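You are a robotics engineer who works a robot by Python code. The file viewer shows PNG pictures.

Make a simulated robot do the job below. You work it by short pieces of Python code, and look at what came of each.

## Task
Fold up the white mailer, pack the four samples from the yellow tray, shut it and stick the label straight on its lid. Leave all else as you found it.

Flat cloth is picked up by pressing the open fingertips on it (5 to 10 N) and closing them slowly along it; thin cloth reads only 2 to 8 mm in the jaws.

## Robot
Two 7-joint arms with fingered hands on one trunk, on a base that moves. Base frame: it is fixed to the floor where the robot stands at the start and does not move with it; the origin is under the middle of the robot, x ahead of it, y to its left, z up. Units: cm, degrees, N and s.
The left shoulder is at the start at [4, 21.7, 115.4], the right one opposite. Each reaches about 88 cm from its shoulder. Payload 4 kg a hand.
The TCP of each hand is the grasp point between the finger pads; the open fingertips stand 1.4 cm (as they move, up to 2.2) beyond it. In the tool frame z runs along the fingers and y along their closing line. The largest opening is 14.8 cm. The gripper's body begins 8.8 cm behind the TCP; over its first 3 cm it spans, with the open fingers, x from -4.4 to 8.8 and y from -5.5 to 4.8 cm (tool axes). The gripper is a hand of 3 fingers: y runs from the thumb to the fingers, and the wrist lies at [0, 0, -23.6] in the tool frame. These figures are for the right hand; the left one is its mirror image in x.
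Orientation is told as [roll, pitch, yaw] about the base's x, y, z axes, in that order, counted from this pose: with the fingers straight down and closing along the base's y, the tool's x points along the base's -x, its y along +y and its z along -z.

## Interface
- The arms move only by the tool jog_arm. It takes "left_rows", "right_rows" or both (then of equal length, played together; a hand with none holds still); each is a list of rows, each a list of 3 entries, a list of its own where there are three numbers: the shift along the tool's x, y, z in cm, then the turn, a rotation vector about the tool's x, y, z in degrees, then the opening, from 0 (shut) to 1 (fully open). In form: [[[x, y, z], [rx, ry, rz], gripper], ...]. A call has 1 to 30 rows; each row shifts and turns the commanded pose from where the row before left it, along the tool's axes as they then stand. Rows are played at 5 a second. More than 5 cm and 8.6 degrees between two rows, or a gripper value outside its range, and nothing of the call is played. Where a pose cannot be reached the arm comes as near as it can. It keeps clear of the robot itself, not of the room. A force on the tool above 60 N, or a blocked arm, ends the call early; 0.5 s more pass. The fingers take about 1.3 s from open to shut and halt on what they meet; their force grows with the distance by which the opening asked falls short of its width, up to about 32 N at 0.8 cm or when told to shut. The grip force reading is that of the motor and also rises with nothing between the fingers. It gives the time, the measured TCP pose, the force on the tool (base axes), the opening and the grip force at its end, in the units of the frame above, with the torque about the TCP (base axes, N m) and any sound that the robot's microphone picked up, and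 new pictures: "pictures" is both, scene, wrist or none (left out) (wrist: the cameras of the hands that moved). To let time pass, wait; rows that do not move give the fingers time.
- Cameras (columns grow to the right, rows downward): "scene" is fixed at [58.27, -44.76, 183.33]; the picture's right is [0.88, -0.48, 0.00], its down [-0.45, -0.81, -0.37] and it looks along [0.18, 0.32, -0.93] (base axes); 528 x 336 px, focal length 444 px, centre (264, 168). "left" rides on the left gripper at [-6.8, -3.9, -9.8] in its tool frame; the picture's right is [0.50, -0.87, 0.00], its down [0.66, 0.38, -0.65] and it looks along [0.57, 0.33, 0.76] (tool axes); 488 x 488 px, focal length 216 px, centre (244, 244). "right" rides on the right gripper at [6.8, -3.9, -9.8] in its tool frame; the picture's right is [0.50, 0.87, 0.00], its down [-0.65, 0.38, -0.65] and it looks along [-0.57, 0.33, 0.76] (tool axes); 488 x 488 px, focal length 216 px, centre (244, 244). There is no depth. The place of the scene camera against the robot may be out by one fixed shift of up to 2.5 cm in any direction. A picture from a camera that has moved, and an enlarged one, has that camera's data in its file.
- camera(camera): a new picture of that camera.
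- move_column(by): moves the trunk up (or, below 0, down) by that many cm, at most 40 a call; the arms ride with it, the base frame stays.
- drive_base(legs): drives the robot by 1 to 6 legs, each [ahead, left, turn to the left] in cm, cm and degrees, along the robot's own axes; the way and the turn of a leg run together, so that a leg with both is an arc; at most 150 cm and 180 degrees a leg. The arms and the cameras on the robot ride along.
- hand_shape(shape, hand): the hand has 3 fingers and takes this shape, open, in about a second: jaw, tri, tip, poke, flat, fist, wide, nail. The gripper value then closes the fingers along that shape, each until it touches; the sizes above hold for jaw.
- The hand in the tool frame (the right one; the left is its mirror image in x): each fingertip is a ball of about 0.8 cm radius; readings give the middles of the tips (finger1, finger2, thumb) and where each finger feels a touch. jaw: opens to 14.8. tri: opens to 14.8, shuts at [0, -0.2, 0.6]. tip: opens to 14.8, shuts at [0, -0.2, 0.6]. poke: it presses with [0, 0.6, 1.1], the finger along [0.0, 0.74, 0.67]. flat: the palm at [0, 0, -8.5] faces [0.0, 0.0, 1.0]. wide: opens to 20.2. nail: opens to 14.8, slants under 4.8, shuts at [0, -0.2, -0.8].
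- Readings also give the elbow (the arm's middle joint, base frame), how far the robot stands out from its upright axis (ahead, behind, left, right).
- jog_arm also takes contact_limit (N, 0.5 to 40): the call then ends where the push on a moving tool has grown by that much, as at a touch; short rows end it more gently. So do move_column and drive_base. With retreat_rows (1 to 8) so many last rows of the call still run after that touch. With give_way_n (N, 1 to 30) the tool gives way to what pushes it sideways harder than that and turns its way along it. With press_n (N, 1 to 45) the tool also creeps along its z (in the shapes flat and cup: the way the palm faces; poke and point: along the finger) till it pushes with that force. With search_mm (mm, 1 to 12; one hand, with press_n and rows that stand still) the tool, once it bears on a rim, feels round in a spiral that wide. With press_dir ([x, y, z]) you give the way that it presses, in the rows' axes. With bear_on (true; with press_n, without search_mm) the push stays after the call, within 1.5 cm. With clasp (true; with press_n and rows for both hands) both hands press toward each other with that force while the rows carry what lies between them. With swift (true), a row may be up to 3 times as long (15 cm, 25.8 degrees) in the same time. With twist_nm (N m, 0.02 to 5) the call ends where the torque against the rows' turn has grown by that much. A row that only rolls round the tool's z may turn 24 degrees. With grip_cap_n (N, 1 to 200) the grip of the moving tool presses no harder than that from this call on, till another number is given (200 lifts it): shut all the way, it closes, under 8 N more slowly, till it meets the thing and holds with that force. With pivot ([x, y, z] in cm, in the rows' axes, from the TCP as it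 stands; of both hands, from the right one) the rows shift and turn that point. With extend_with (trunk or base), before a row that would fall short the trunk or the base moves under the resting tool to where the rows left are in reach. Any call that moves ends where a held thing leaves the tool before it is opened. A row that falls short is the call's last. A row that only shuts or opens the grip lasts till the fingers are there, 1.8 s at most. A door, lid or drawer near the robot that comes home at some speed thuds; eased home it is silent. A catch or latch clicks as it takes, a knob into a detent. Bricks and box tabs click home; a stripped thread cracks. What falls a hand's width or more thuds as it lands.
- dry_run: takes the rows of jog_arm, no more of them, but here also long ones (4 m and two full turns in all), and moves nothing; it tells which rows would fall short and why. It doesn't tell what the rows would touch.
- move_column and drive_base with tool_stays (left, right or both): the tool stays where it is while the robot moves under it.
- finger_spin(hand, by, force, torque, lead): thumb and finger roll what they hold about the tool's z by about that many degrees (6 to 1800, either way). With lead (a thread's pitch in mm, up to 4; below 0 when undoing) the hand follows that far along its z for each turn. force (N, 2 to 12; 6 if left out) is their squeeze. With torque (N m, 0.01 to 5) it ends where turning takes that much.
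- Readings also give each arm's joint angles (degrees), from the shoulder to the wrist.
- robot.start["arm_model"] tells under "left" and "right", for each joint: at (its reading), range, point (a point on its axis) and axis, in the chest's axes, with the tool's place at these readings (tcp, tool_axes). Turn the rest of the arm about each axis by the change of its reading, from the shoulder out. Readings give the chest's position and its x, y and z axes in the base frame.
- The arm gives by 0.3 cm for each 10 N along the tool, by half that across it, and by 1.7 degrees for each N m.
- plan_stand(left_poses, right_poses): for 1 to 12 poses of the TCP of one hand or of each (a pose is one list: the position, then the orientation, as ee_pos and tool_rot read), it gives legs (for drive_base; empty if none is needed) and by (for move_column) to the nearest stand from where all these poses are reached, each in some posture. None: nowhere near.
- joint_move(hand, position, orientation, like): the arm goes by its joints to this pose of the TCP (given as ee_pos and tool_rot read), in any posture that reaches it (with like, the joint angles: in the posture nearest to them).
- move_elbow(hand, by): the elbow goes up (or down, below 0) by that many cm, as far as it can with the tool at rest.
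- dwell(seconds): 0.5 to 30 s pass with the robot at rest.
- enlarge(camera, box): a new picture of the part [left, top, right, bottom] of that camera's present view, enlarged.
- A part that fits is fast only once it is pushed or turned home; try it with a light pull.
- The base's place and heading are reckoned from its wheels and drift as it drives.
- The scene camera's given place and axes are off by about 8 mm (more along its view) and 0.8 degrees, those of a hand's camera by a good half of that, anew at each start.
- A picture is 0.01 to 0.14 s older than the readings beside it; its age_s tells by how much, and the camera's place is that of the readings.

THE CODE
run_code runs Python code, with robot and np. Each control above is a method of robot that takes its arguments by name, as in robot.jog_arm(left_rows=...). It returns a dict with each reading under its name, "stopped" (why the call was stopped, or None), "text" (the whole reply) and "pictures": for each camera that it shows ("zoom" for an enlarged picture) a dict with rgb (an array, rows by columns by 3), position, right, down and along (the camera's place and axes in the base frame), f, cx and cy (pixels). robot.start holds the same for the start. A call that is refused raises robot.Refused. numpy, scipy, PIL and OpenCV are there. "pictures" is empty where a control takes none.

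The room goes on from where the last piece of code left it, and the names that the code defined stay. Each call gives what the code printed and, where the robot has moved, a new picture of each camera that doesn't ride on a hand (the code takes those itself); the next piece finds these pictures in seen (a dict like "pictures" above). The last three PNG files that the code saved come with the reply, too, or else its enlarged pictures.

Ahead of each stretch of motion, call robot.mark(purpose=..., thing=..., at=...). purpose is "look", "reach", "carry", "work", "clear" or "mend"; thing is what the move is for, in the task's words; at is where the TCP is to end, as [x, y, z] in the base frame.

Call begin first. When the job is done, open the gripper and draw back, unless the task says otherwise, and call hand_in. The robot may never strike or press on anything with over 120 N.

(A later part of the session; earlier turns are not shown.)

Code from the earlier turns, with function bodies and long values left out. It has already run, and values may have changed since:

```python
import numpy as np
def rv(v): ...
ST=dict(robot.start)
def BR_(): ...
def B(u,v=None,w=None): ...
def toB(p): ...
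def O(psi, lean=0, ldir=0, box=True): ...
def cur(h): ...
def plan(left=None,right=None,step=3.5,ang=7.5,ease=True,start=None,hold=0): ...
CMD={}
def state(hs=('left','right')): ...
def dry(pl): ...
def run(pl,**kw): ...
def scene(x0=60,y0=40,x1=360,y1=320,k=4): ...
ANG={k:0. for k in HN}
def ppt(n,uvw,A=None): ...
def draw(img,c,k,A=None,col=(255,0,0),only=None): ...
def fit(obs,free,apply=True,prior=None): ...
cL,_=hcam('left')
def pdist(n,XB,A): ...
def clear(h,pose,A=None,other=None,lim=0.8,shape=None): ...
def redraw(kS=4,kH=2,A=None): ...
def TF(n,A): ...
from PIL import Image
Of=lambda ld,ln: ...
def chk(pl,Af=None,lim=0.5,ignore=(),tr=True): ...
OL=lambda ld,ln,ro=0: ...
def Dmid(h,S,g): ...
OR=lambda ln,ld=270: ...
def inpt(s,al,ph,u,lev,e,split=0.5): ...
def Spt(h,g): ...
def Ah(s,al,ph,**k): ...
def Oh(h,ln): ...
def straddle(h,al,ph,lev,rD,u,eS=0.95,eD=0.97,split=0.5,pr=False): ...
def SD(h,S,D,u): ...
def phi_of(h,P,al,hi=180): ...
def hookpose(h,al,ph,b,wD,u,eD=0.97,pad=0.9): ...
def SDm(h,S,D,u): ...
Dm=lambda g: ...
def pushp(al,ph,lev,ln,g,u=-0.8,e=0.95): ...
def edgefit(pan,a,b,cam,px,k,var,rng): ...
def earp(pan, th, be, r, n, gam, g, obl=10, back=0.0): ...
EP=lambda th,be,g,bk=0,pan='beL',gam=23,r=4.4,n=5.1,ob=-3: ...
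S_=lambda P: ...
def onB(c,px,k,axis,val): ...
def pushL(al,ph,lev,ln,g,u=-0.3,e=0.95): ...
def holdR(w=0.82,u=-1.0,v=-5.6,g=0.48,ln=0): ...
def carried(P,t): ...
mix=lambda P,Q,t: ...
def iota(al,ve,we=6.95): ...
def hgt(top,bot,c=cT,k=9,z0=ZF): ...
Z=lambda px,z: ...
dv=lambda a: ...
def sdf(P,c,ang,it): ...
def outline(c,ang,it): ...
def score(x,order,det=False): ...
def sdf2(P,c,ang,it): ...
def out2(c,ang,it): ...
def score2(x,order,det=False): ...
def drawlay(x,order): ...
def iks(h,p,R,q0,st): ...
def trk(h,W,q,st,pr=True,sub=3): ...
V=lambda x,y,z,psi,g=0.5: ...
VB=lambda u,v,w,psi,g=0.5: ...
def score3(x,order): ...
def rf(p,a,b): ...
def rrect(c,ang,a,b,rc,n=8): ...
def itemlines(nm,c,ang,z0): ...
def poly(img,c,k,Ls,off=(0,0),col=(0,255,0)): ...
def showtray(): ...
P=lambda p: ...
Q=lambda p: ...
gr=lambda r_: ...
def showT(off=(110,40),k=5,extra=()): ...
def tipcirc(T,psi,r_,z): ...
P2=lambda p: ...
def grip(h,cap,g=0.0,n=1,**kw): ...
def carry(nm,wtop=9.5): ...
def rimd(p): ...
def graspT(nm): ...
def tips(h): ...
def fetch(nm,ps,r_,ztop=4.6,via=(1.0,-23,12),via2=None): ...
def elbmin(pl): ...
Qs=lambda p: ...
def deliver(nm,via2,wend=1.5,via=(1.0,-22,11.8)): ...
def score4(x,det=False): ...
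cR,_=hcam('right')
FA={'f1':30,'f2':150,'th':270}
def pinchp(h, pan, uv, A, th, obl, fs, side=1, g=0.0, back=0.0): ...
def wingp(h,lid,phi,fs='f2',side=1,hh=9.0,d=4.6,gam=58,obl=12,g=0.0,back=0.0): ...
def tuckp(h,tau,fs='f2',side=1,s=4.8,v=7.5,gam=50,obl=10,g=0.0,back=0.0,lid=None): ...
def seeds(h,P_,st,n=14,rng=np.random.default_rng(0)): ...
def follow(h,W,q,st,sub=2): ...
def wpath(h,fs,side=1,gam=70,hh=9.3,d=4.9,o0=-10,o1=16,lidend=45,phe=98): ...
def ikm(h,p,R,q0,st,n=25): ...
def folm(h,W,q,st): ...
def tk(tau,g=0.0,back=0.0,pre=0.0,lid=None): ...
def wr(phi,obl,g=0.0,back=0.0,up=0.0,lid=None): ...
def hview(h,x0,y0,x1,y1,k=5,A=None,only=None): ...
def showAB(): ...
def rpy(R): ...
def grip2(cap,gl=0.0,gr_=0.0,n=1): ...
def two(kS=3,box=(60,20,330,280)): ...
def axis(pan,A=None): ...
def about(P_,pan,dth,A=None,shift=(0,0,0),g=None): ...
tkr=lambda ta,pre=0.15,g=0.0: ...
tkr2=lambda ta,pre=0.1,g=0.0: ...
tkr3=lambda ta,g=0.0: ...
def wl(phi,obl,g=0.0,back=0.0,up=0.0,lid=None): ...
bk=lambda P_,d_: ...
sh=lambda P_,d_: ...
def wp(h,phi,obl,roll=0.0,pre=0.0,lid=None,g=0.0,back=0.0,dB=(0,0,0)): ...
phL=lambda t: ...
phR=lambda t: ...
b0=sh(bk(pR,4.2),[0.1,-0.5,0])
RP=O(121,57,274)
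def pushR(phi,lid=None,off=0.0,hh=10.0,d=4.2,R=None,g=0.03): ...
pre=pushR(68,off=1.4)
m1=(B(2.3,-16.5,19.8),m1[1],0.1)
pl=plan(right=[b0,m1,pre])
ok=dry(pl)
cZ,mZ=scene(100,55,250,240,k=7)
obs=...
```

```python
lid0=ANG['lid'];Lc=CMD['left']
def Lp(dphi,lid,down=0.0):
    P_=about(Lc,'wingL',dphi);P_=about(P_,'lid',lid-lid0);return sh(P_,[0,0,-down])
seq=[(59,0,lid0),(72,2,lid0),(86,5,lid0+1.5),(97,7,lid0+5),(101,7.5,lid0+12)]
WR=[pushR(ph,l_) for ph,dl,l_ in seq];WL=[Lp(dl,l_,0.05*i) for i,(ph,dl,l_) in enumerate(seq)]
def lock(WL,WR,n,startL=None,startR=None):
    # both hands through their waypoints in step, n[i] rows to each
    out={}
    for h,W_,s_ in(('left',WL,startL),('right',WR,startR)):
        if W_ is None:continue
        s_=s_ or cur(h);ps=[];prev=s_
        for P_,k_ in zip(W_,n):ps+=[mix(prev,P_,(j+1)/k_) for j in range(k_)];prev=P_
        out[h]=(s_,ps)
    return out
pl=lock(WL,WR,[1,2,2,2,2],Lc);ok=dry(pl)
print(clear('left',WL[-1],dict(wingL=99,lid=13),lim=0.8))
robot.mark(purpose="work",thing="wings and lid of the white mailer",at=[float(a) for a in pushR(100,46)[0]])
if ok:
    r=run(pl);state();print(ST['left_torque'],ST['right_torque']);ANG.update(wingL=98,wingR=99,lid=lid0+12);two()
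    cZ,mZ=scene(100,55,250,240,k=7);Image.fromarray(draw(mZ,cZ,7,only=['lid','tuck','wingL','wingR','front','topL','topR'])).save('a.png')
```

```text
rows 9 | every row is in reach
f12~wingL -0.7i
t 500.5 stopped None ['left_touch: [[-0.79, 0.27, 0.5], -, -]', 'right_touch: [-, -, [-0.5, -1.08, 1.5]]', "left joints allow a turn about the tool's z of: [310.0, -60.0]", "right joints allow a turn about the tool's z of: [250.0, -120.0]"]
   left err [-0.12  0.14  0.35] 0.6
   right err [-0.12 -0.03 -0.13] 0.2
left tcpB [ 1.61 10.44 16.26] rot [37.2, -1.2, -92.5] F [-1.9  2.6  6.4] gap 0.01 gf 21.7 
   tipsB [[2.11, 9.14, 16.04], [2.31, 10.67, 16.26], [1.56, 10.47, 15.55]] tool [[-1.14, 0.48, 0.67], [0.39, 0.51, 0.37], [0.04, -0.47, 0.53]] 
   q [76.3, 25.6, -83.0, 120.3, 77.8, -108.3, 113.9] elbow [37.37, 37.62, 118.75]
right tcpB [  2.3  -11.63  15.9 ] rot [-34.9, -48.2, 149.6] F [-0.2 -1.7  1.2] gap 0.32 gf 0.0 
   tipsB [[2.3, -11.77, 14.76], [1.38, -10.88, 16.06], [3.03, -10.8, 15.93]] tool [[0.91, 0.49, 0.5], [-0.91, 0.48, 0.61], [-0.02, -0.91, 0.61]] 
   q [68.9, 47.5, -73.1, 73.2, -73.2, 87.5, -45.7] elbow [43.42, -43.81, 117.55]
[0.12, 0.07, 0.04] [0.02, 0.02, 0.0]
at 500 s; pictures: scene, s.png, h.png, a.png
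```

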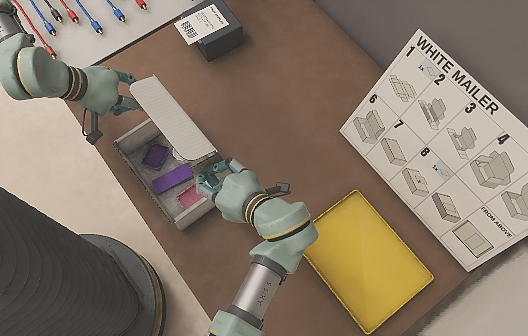

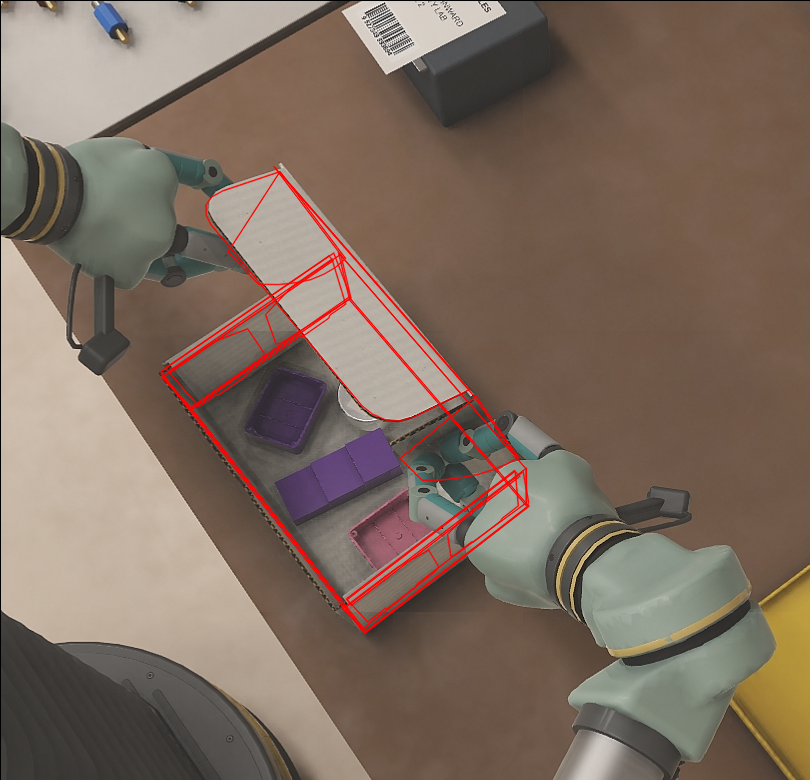

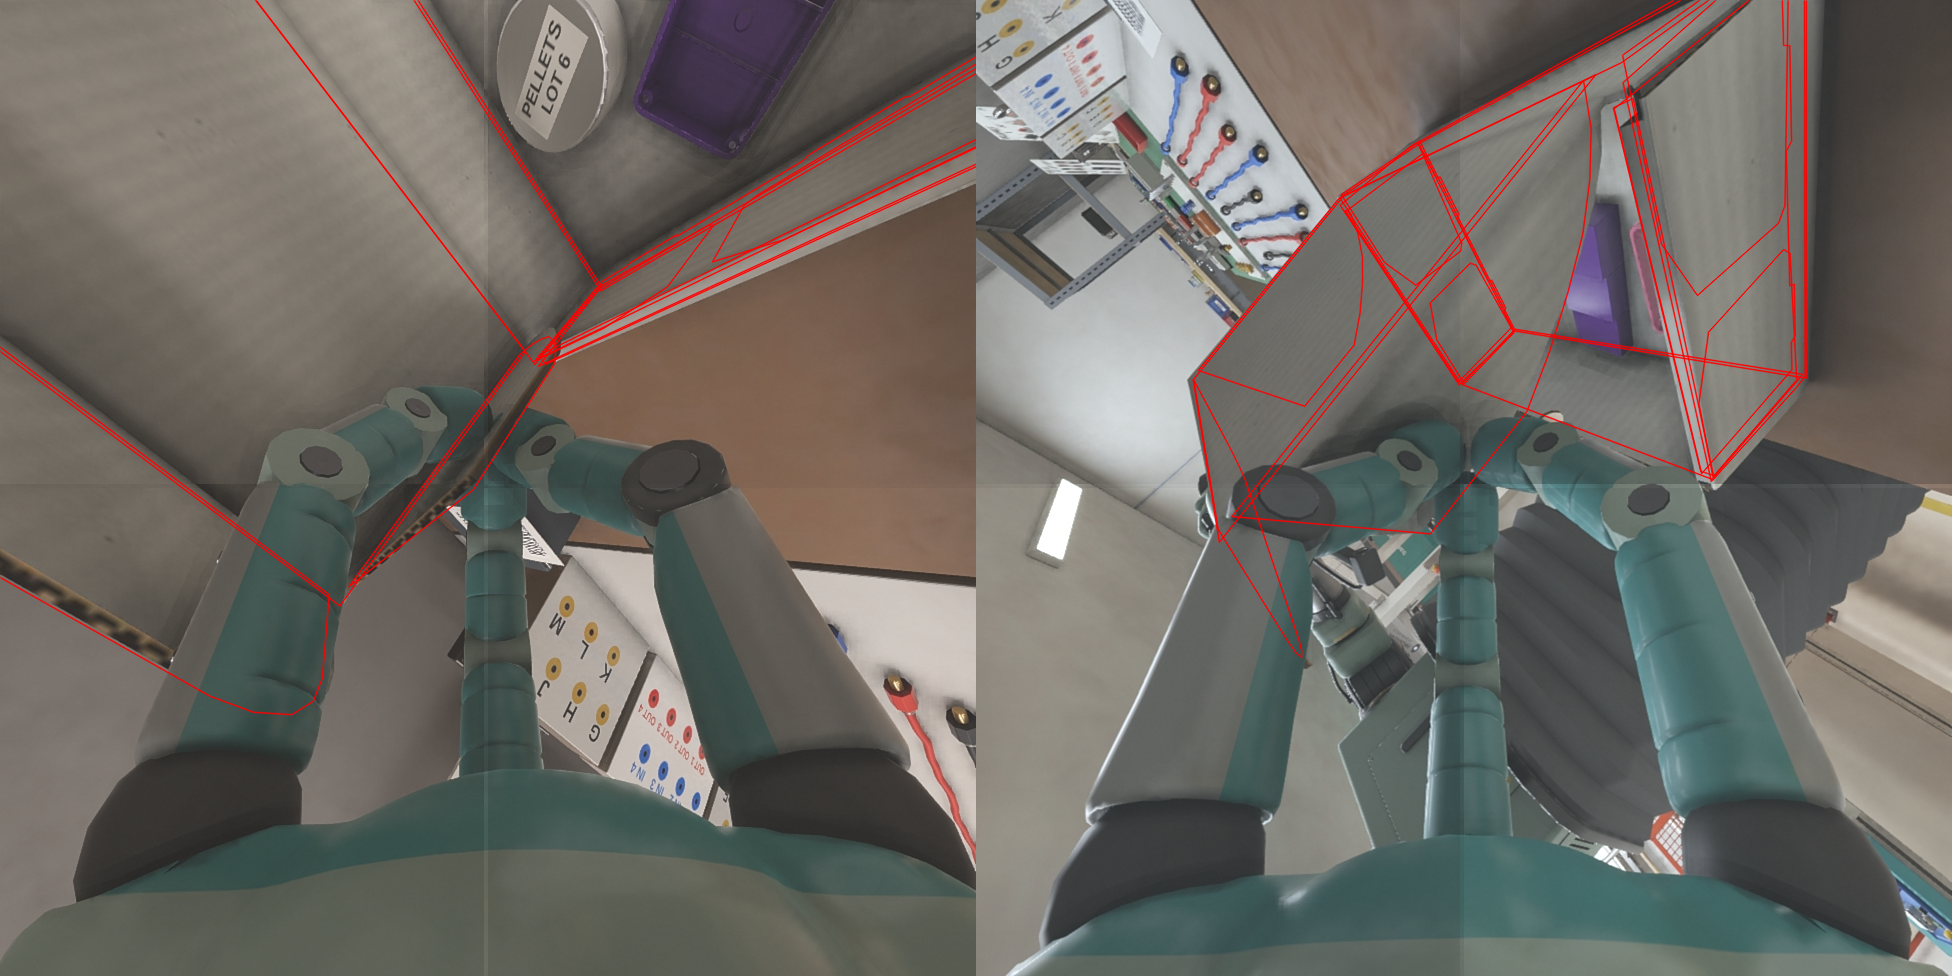

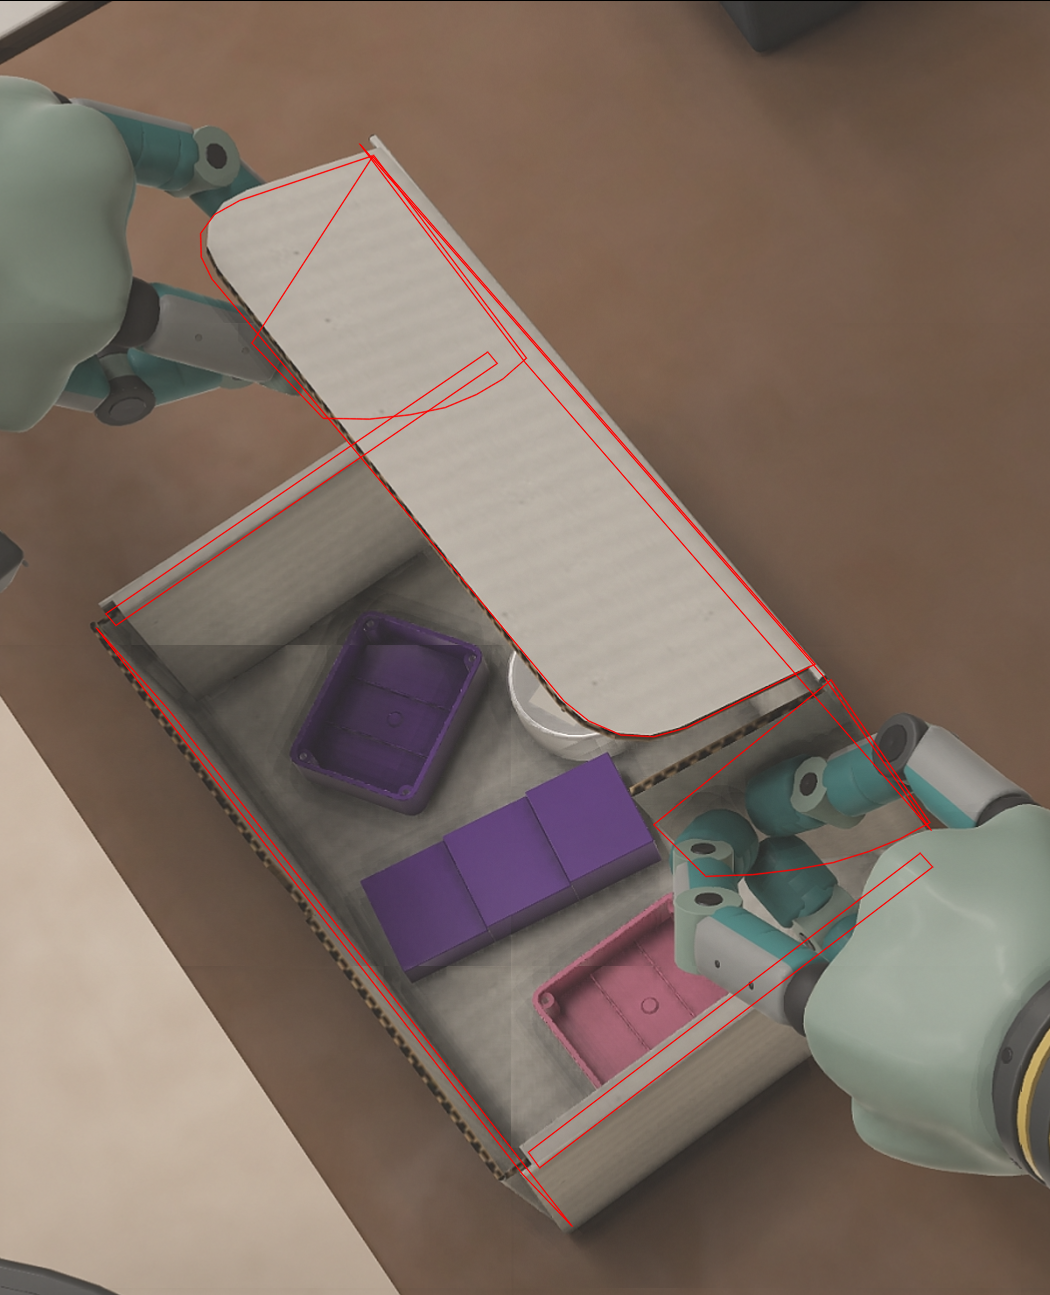

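```python
ANG.update(wingL=91.67,lid=lid0)
seq=[(100,7.5,lid0+l_) for l_ in(17,22,27,32)]
WR=[pushR(ph,l_) for ph,dl,l_ in seq];WL=[Lp(dl,l_,0.2) for ph,dl,l_ in seq]
pl=lock(WL,WR,[1,1,1,1],CMD['left'],CMD['right']);ok=dry(pl)
if ok:
    r=run(pl);state();print(ST['left_torque'],ST['right_torque']);ANG.update(wingL=98,wingR=103,lid=lid0+32);two()
```

```text
rows 4 | every row is in reach
t 501.9 stopped None ['left_touch: [[-0.7, 0.32, 0.47], -, -]', 'right_touch: [-, -, [-0.47, -1.04, 1.47]]', "left joints allow a turn about the tool's z of: [340.0, -120.0]", "right joints allow a turn about the tool's z of: [250.0, -130.0]"]
   left err [0.09 0.08 0.31] 0.3
   right err [-0.04  0.1  -0.08] 0.2
left tcpB [-0.95 10.37 13.45] rot [56.4, 3.5, -92.4] F [-1.   2.2  2.9] gap 0.01 gf 21.8 
   tipsB [[-0.41, 9.07, 13.41], [-0.29, 10.6, 13.69], [-0.76, 10.41, 12.77]] tool [[-1.14, 0.48, 0.67], [0.39, 0.51, 0.37], [0.04, -0.47, 0.53]] 
   q [64.5, 25.1, -91.8, 130.7, 47.8, -119.5, 124.4] elbow [35.12, 36.97, 111.61]
right tcpB [ -0.41 -11.55  13.41] rot [-34.9, -48.2, 149.5] F [ 0.  -1.3  0.6] gap 0.41 gf 0.0 
   tipsB [[-0.42, -11.7, 12.27], [-1.33, -10.8, 13.57], [0.39, -10.73, 13.48]] tool [[0.91, 0.49, 0.5], [-0.91, 0.48, 0.61], [-0.02, -0.99, 0.58]] 
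   q [64.3, 50.9, -72.3, 79.7, -72.4, 82.5, -44.1] elbow [41.75, -45.78, 116.51]
[0.07, 0.03, 0.11] [-0.03, 0.03, 0.01]
at 502 s; pictures: scene, s.png, h.png
```

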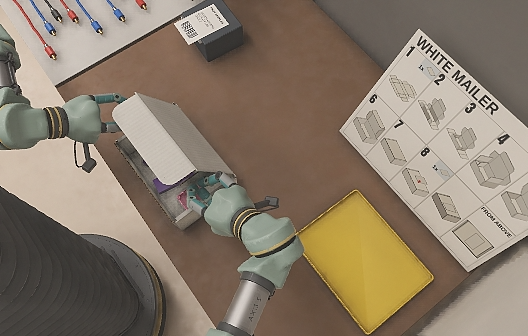

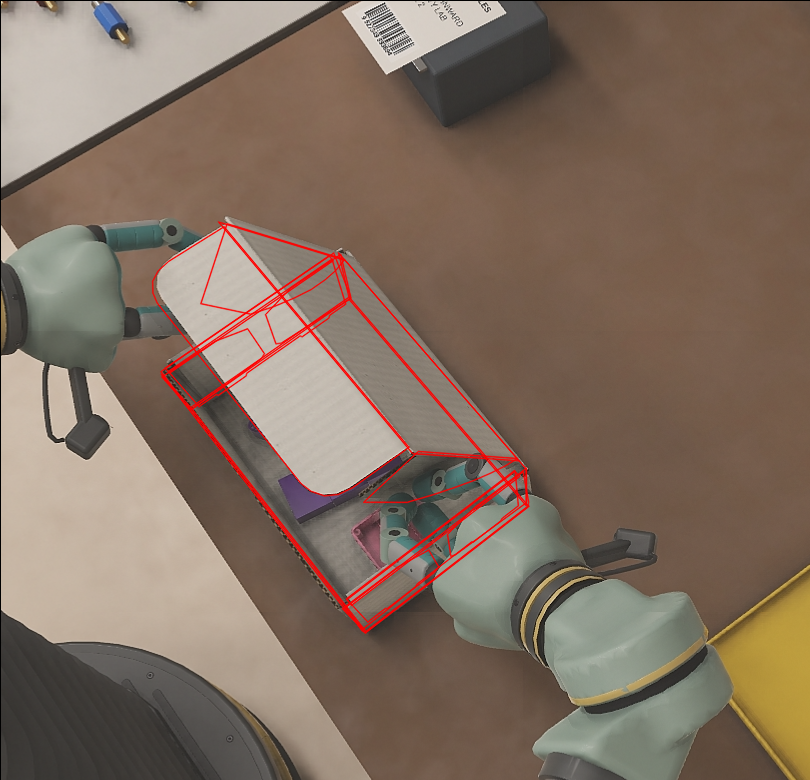

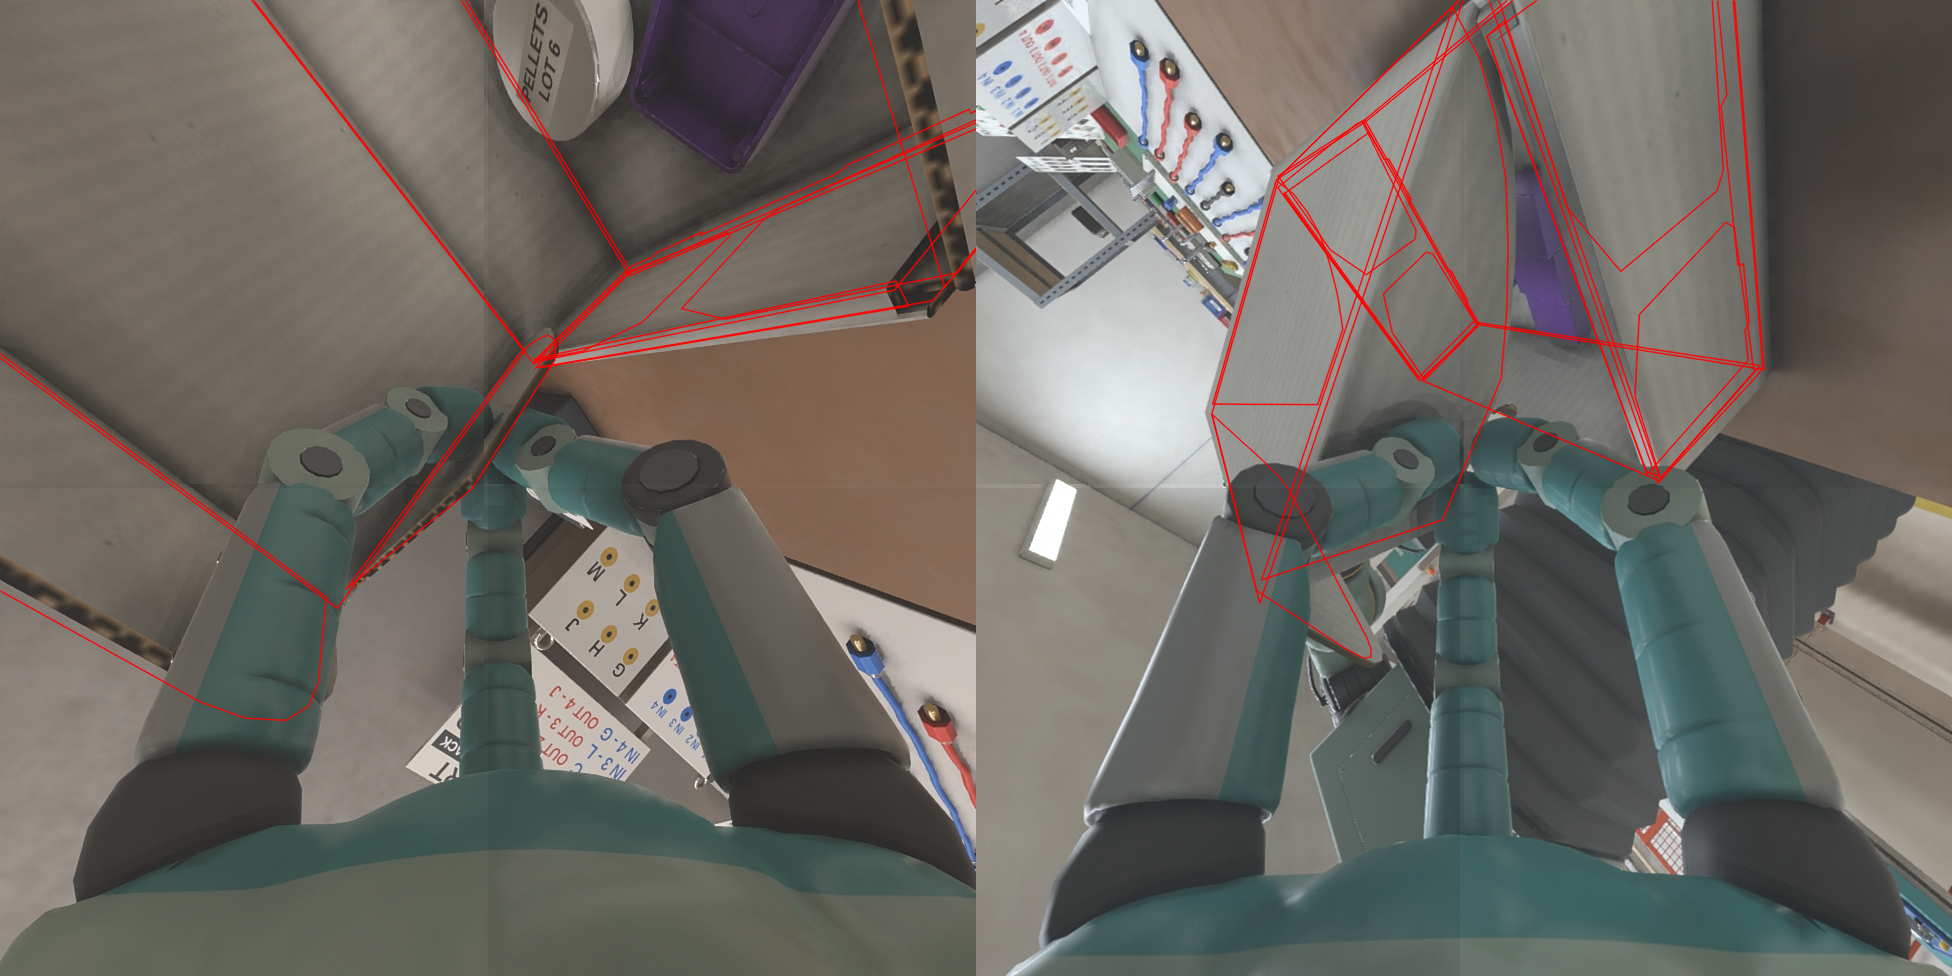

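```python
l1=ANG['lid'];La=cur('left');Ra=cur('right')
for dl in(10,13,15,17,19):
    Pa=about(La,'lid',dl);print(l1+dl,', '.join(x for x in clear('left',Pa,dict(lid=l1+dl),lim=1.2).split(', ') if 'wingL' not in x),'|',clear('right',pushR(100,l1+dl),dict(lid=l1+dl,wingR=100),lim=1.0))
Lc2=CMD['left']
WL=[about(Lc2,'lid',dl) for dl in(5,10,14,16)];WR=[pushR(99,l1+dl) for dl in(5,10,14,16)]
pl=lock(WL,WR,[1,1,1,1],CMD['left'],CMD['right']);ok=dry(pl)
```

```text
43.17680785296948 f10~tuck 0.6i | th1~lid 0.5i, th2~wingR -0.2o
46.17680785296948 th0~front 0.8i, f10~tuck 0.6i, th0~feL 0.8o, th0~outL 0.4o, th0~topL 0.4o, th0~inL 0.5i | th1~lid 0.5i, th2~wingR -0.2o
48.17680785296948 th0~front 0.3i, f10~tuck 0.6i, th0~feL 0.3o, th0~outL -0.1o, th0~topL -0.1o, th0~inL 0.0i | th1~lid 0.5i, th2~wingR -0.2o
50.17680785296948 th0~front -0.2i, f10~tuck 0.6i, th0~feL -0.2o, th0~outL -0.6o, th0~topL -0.6o, th0~inL -0.4i | th1~lid 0.5i, th2~wingR -0.2o
52.17680785296948 th0~front -0.5i, f10~tuck 0.6i, th0~feL -0.7o, th0~outL -1.2o, th0~topL -1.2o, th1~inL -0.7i | th1~lid 0.5i, th2~wingR -0.2o
rows 4 | every row is in reach
at 502 s; pictures: scene
```

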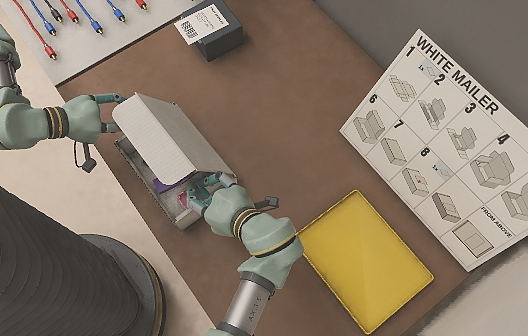

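```python
o_,a_=axis('wingL');sgL=np.sign(La[1][:,2]@a_)
rollp=lambda P_,a:(P_[0],P_[1]@rv([0,0,a]),P_[2])
for ro in(0,-8,-14):
    Pa=rollp(about(La,'lid',12.5),sgL*ro)
    print(ro,[', '.join(x for x in clear('left',(Pa[0],Pa[1],g_),dict(lid=l1+12.5),lim=1.0).split(', ') if 'wingL' not in x) for g_ in(0,0.2)])
WL=[rollp(about(Lc2,'lid',dl),sgL*ro) for dl,ro in((4,-3),(8,-6),(11,-8),(12.5,-9))];WR=[pushR(99,l1+dl) for dl in(4,8,11,12.5)]
pl=lock(WL,WR,[1,1,1,1],CMD['left'],CMD['right']);ok=dry(pl)
if ok:
    r=run(pl);state();print(ST['left_torque'],ST['right_torque']);ANG.update(wingL=96,wingR=102,lid=l1+12.5);two()
    cZ,mZ=scene(100,70,250,240,k=7);Image.fromarray(draw(mZ,cZ,7,only=['lid','tuck','wingL','wingR','front','topL','topR'])).save('a.png')
```

```text
0 ['th0~front 0.9i, f10~tuck 0.6i, th0~feL 1.0o, th0~outL 0.6o, th0~topL 0.6o, th0~inL 0.6i', 'th0~front 0.3i, f10~tuck 0.5i, th0~feL 0.4o, th0~outL 0.0o, th0~topL 0.1o, th1~inL 0.2i']
-8 ['th0~outL 0.8o, th0~topL 0.8o, th0~inL 1.0i', 'th0~front 0.7i, th1~feL 0.8o, th1~outL 0.3o, th1~topL 0.3o, th1~inL 0.4i']
-14 ['', 'th1~feL 1.0o, th1~outL 0.5o, th1~topL 0.5o, th1~inL 0.7i']
rows 4 | every row is in reach
t 503.4 stopped None ['left_touch: [[-0.6, 0.3, 0.55], -, -]', 'right_touch: [-, -, [-0.59, -1.11, 1.49]]', "left joints allow a turn about the tool's z of: [350.0, -130.0]", "right joints allow a turn about the tool's z of: [250.0, -120.0]"]
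   left err [0.17 0.22 0.1 ] 0.5
   right err [-0.06 -0.11  0.  ] 0.2
left tcpB [-2.01 10.52 11.1 ] rot [68.0, 14.4, -94.5] F [0.5 3.2 3.1] gap 0.01 gf 21.5 
   tipsB [[-1.6, 9.33, 11.15], [-1.34, 10.7, 11.43], [-1.66, 10.62, 10.49]] tool [[-0.99, 0.55, 0.55], [0.43, 0.44, 0.47], [0.04, -0.47, 0.53]] 
   q [59.9, 24.3, -103.0, 129.0, 26.3, -122.0, 121.0] elbow [33.66, 36.46, 108.59]
right tcpB [ -1.67 -11.8   11.48] rot [-34.9, -48.2, 149.5] F [-0.3 -1.8  0.1] gap 0.41 gf 0.0 
   tipsB [[-1.68, -11.95, 10.34], [-2.59, -11.05, 11.64], [-0.88, -10.98, 11.55]] tool [[0.91, 0.49, 0.5], [-0.91, 0.48, 0.61], [-0.02, -0.99, 0.58]] 
   q [61.5, 51.9, -72.2, 81.4, -72.1, 80.2, -44.6] elbow [40.74, -46.46, 115.36]
[0.03, -0.02, 0.13] [-0.02, 0.01, 0.0]
at 503 s; pictures: scene, s.png, h.png, a.png
```

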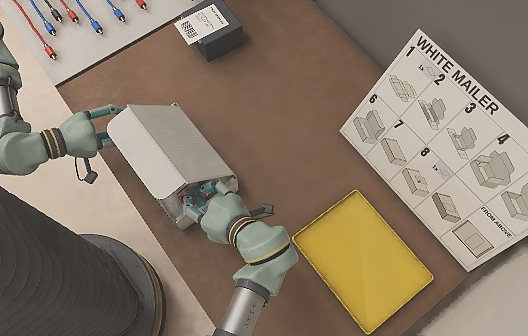

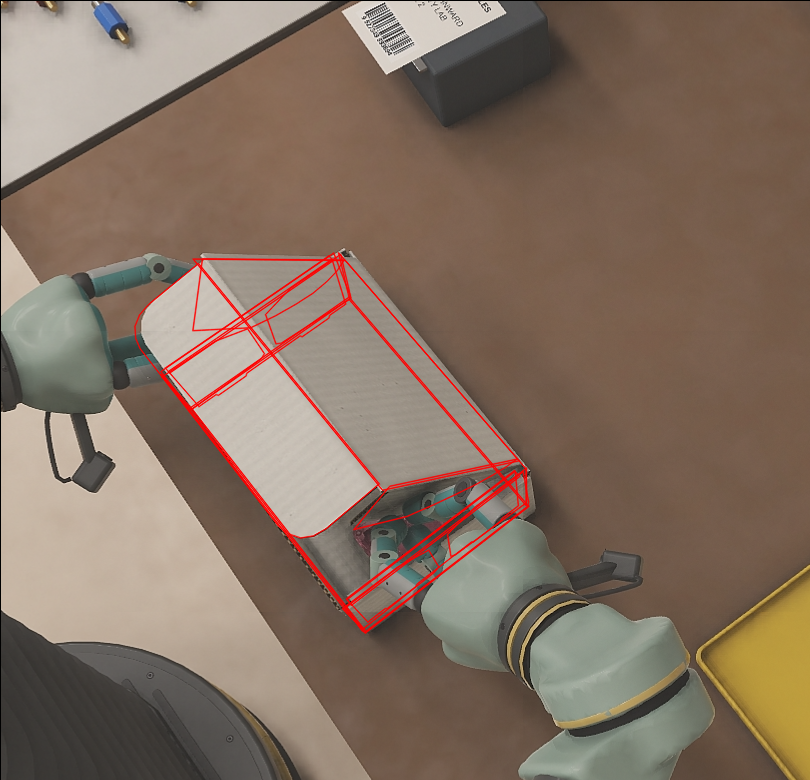

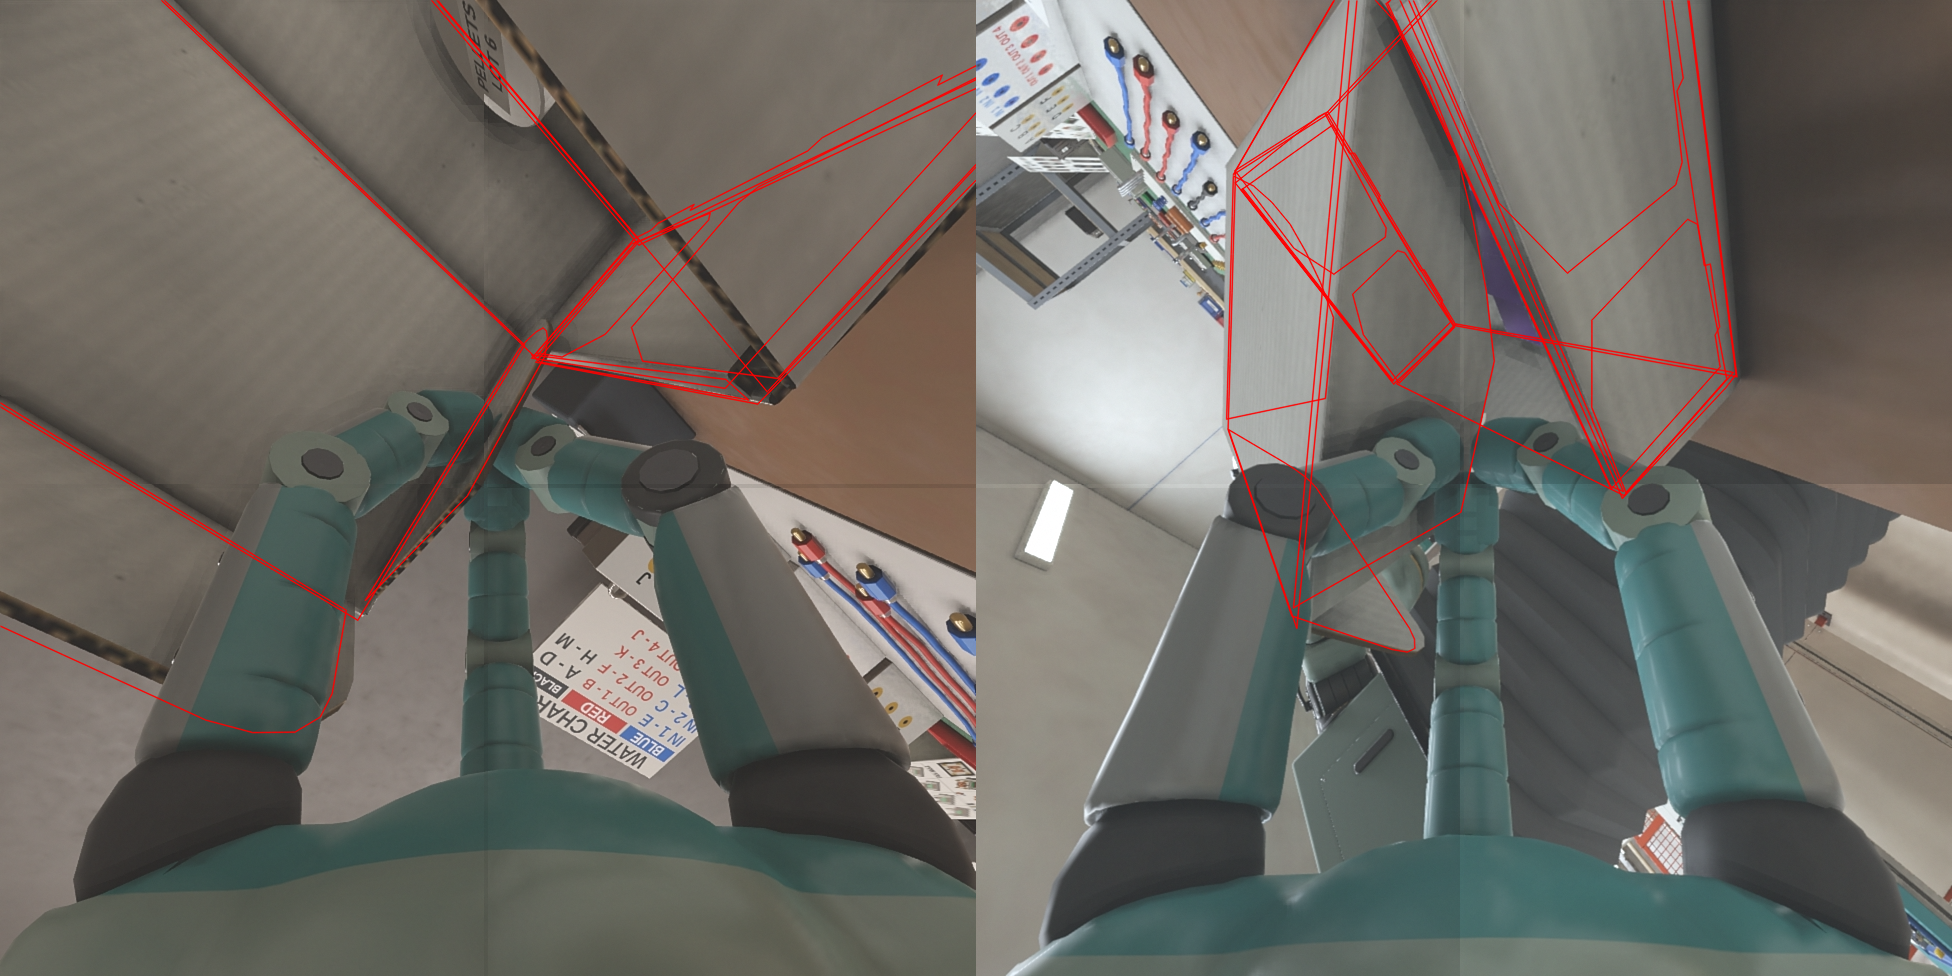

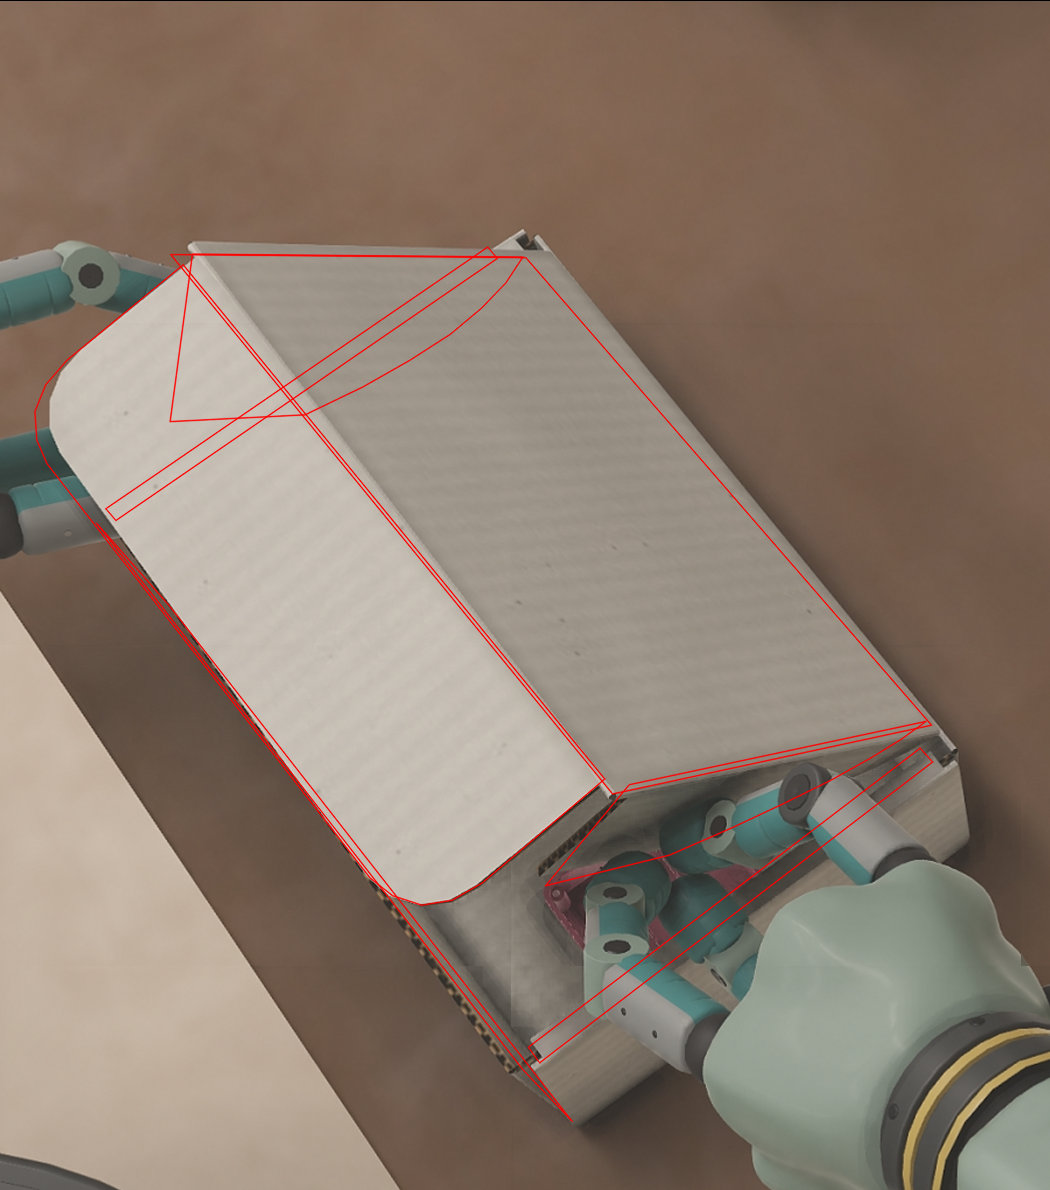

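```python
obs=[('lid',(29.57,10.67,-0.15),cZ,(192,246),7),('lid',(29.57,-10.67,-0.15),cZ,(611,795),7),('back',(14.64,11.5,-0.1),cZ,(537,238),7),('back',(14.64,-11.5,-0.1),cZ,(954,752),7),('front',(-14.64,-11.5,-0.1),cZ,(513,1072),7),
('tuck',(35.4,-9.55,-0.2),cZ,(423,905),7),('tuck',(35.4,9.55,-0.2),cZ,(52,395),7),('base',(-7.8,-11.95,-0.22),cZ,(581,1129),7),('base',(7.8,-11.95,-0.22),cZ,(969,838),7),('wingR',(26.73,-16.8,-0.1),cZ,(541,873),7),
('front',(-14.64,11.5,-0.1),cL,(790,385),2),('lid',(29.57,10.67,-0.1),cL,(364,614),2),('wingL',(26.73,16.8,-0.1),cL,(472,490),2),('base',(-7.8,-11.95,-0.22),cR,(1742-976,378),2)]
fit(obs,['x','y','yaw','z','back','lid','tuck','wingL','wingR','front'],prior={'back':(87,1.5),'front':(87,1.5),'z':(86.36,0.05)})
Image.fromarray(draw(mZ,cZ,7,only=['lid','tuck','wingR','front','back','topL','topR'])).save('a.png')
def tipon(h,pan,uv,A,R,g,f=None,gap=0.85):
    # outer face contact: tip f (or the bundle's middle) over uv, nearest tip gap from the board's middle
    A_=dict(ANG,**A);Rp,_=TF(pan,A_);n_=BR_()@Rp[:,2];X=B(ppt(pan,(uv[0],uv[1],-0.1),A_));r_=0.65+7.6*g;m_=1 if h=='right' else -1
    tps={k:R@np.array([m_*r_*np.cos(np.radians(a)),r_*np.sin(np.radians(a)),0.57]) for k,a in FA.items()}
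    if f:return (X-tps[f]-n_*gap,R,g)
    T3=np.array(list(tps.values()));c_=T3.mean(0);return (X-c_-n_*(gap+((T3-c_)@n_).max()),R,g)
RLid=O(122,24,315)
lidR=lambda l_,hh=6.0,gap=0.85,v=-3.0:tipon('right','lid',(14.64+hh,v),dict(lid=l_),RLid,0.03,gap=gap)
pR=cur('right');e0=sh(pR,[0.3,-2.0,0.9]);e2=lidR(ANG['lid'],gap=3.2,v=-5.0);m1=mix(e0,e2,0.45);m1=(B(4.0,-13.3,15.0),m1[1],0.03)
pl=plan(right=[e0,m1,e2,lidR(ANG['lid'],gap=1.5),lidR(ANG['lid']+1)],step=2.8);ok=dry(pl);chk(pl,dict(wingR=90),lim=1.0);print(toB(e2[0]),toB(lidR(ANG['lid'])[0]))
```

```text
{'x': np.float64(58.88), 'y': np.float64(-0.94), 'yaw': np.float64(9.51), 'z': np.float64(86.31), 'back': np.float64(86.68), 'lid': np.float64(44.79), 'tuck': np.float64(61.48), 'wingL': np.float64(96.43), 'wingR': np.float64(106.24), 'front': np.float64(83.77)} res cm [0.14 0.14 0.23 0.09 0.2  0.08 0.2  0.24 0.1  0.02 0.34 0.2  0.03 0.27]
rows 10 | every row is in reach
0 R [ -1.7 -13.   12. ] th2~wingR 0.5o
8 R [ 5.8 -3.2 13.2] f22~lid 0.7o
9 R [ 5.  -3.2 12.6] f22~lid -0.3o
{'right': array([ 86,  20, -95,  56, -99, 105, -30])}
[ 6.87861413 -5.16393556 14.22313551] [ 5.11797595 -3.16393556 12.66664805]
at 503 s; pictures: scene, a.png
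```

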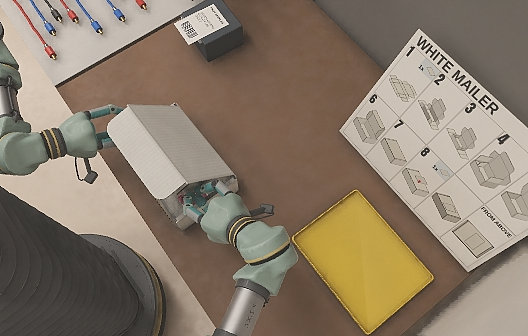

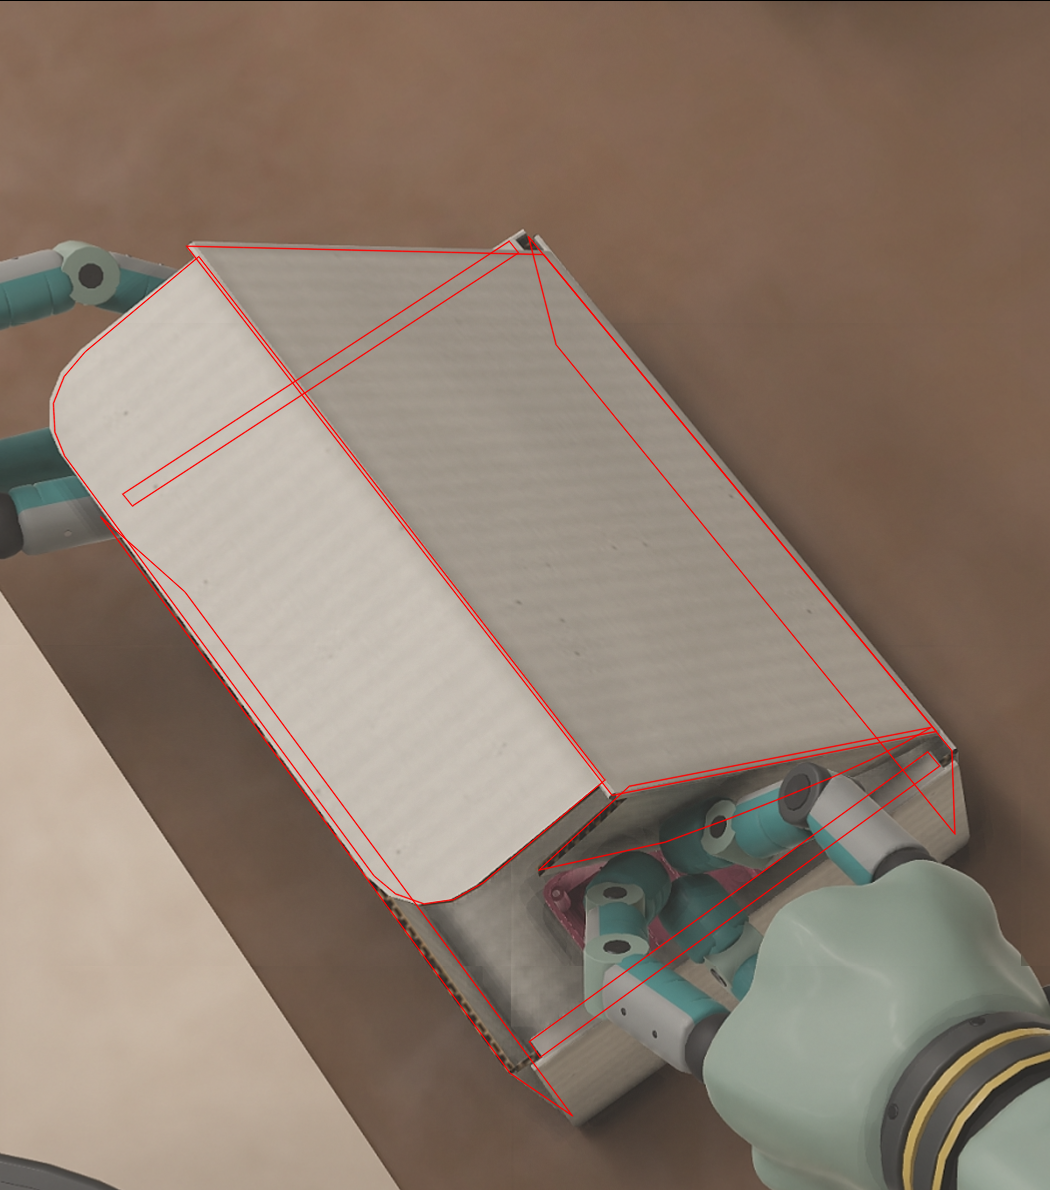

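```python
robot.mark(purpose="reach",thing="lid of the white mailer",at=[float(a) for a in lidR(ANG['lid']+1)[0]])
r=run(pl);state();print(ST['left_torque'],ST['right_torque']);ANG['wingR']=89;two()
```

```text
t 506.1 stopped None ['left_touch: [[-0.56, 0.31, 0.48], -, -]', 'right_touch: [[0.43, 0.83, 1.42], [-0.39, 0.68, 1.52], -]', "right joints allow a turn about the tool's z of: [200.0, -140.0]"]
   right err [-0.06  0.3  -0.05] 0.2
left tcpB [-2.85 10.39 11.24] rot [67.8, 14.4, -94.9] F [-1.   1.6  0.9] gap 0.01 gf 22.1 
   tipsB [[-2.41, 9.21, 11.28], [-2.1, 10.55, 11.58], [-2.5, 10.51, 10.63]] tool [[-0.99, 0.55, 0.55], [0.41, 0.49, 0.54], [0.04, -0.47, 0.53]] 
   q [59.8, 24.2, -103.1, 129.1, 26.3, -122.0, 120.9] elbow [33.66, 36.46, 108.59]
right tcpB [ 4.96 -2.86 12.55] rot [5.9, -23.2, 130.3] F [1.3 0.5 1.4] gap 0.44 gf 0.2 
   tipsB [[4.83, -3.7, 11.78], [4.09, -2.33, 12.41], [5.72, -2.09, 11.94]] tool [[0.91, 0.49, 0.5], [-0.77, 0.42, 0.53], [-0.01, -1.11, 0.56]] 
   q [86.4, 19.8, -94.9, 57.2, -98.9, 104.3, -28.9] elbow [50.59, -26.71, 123.96]
[0.03, 0.0, 0.04] [-0.01, 0.02, 0.01]
at 506 s; pictures: scene, s.png, h.png
```

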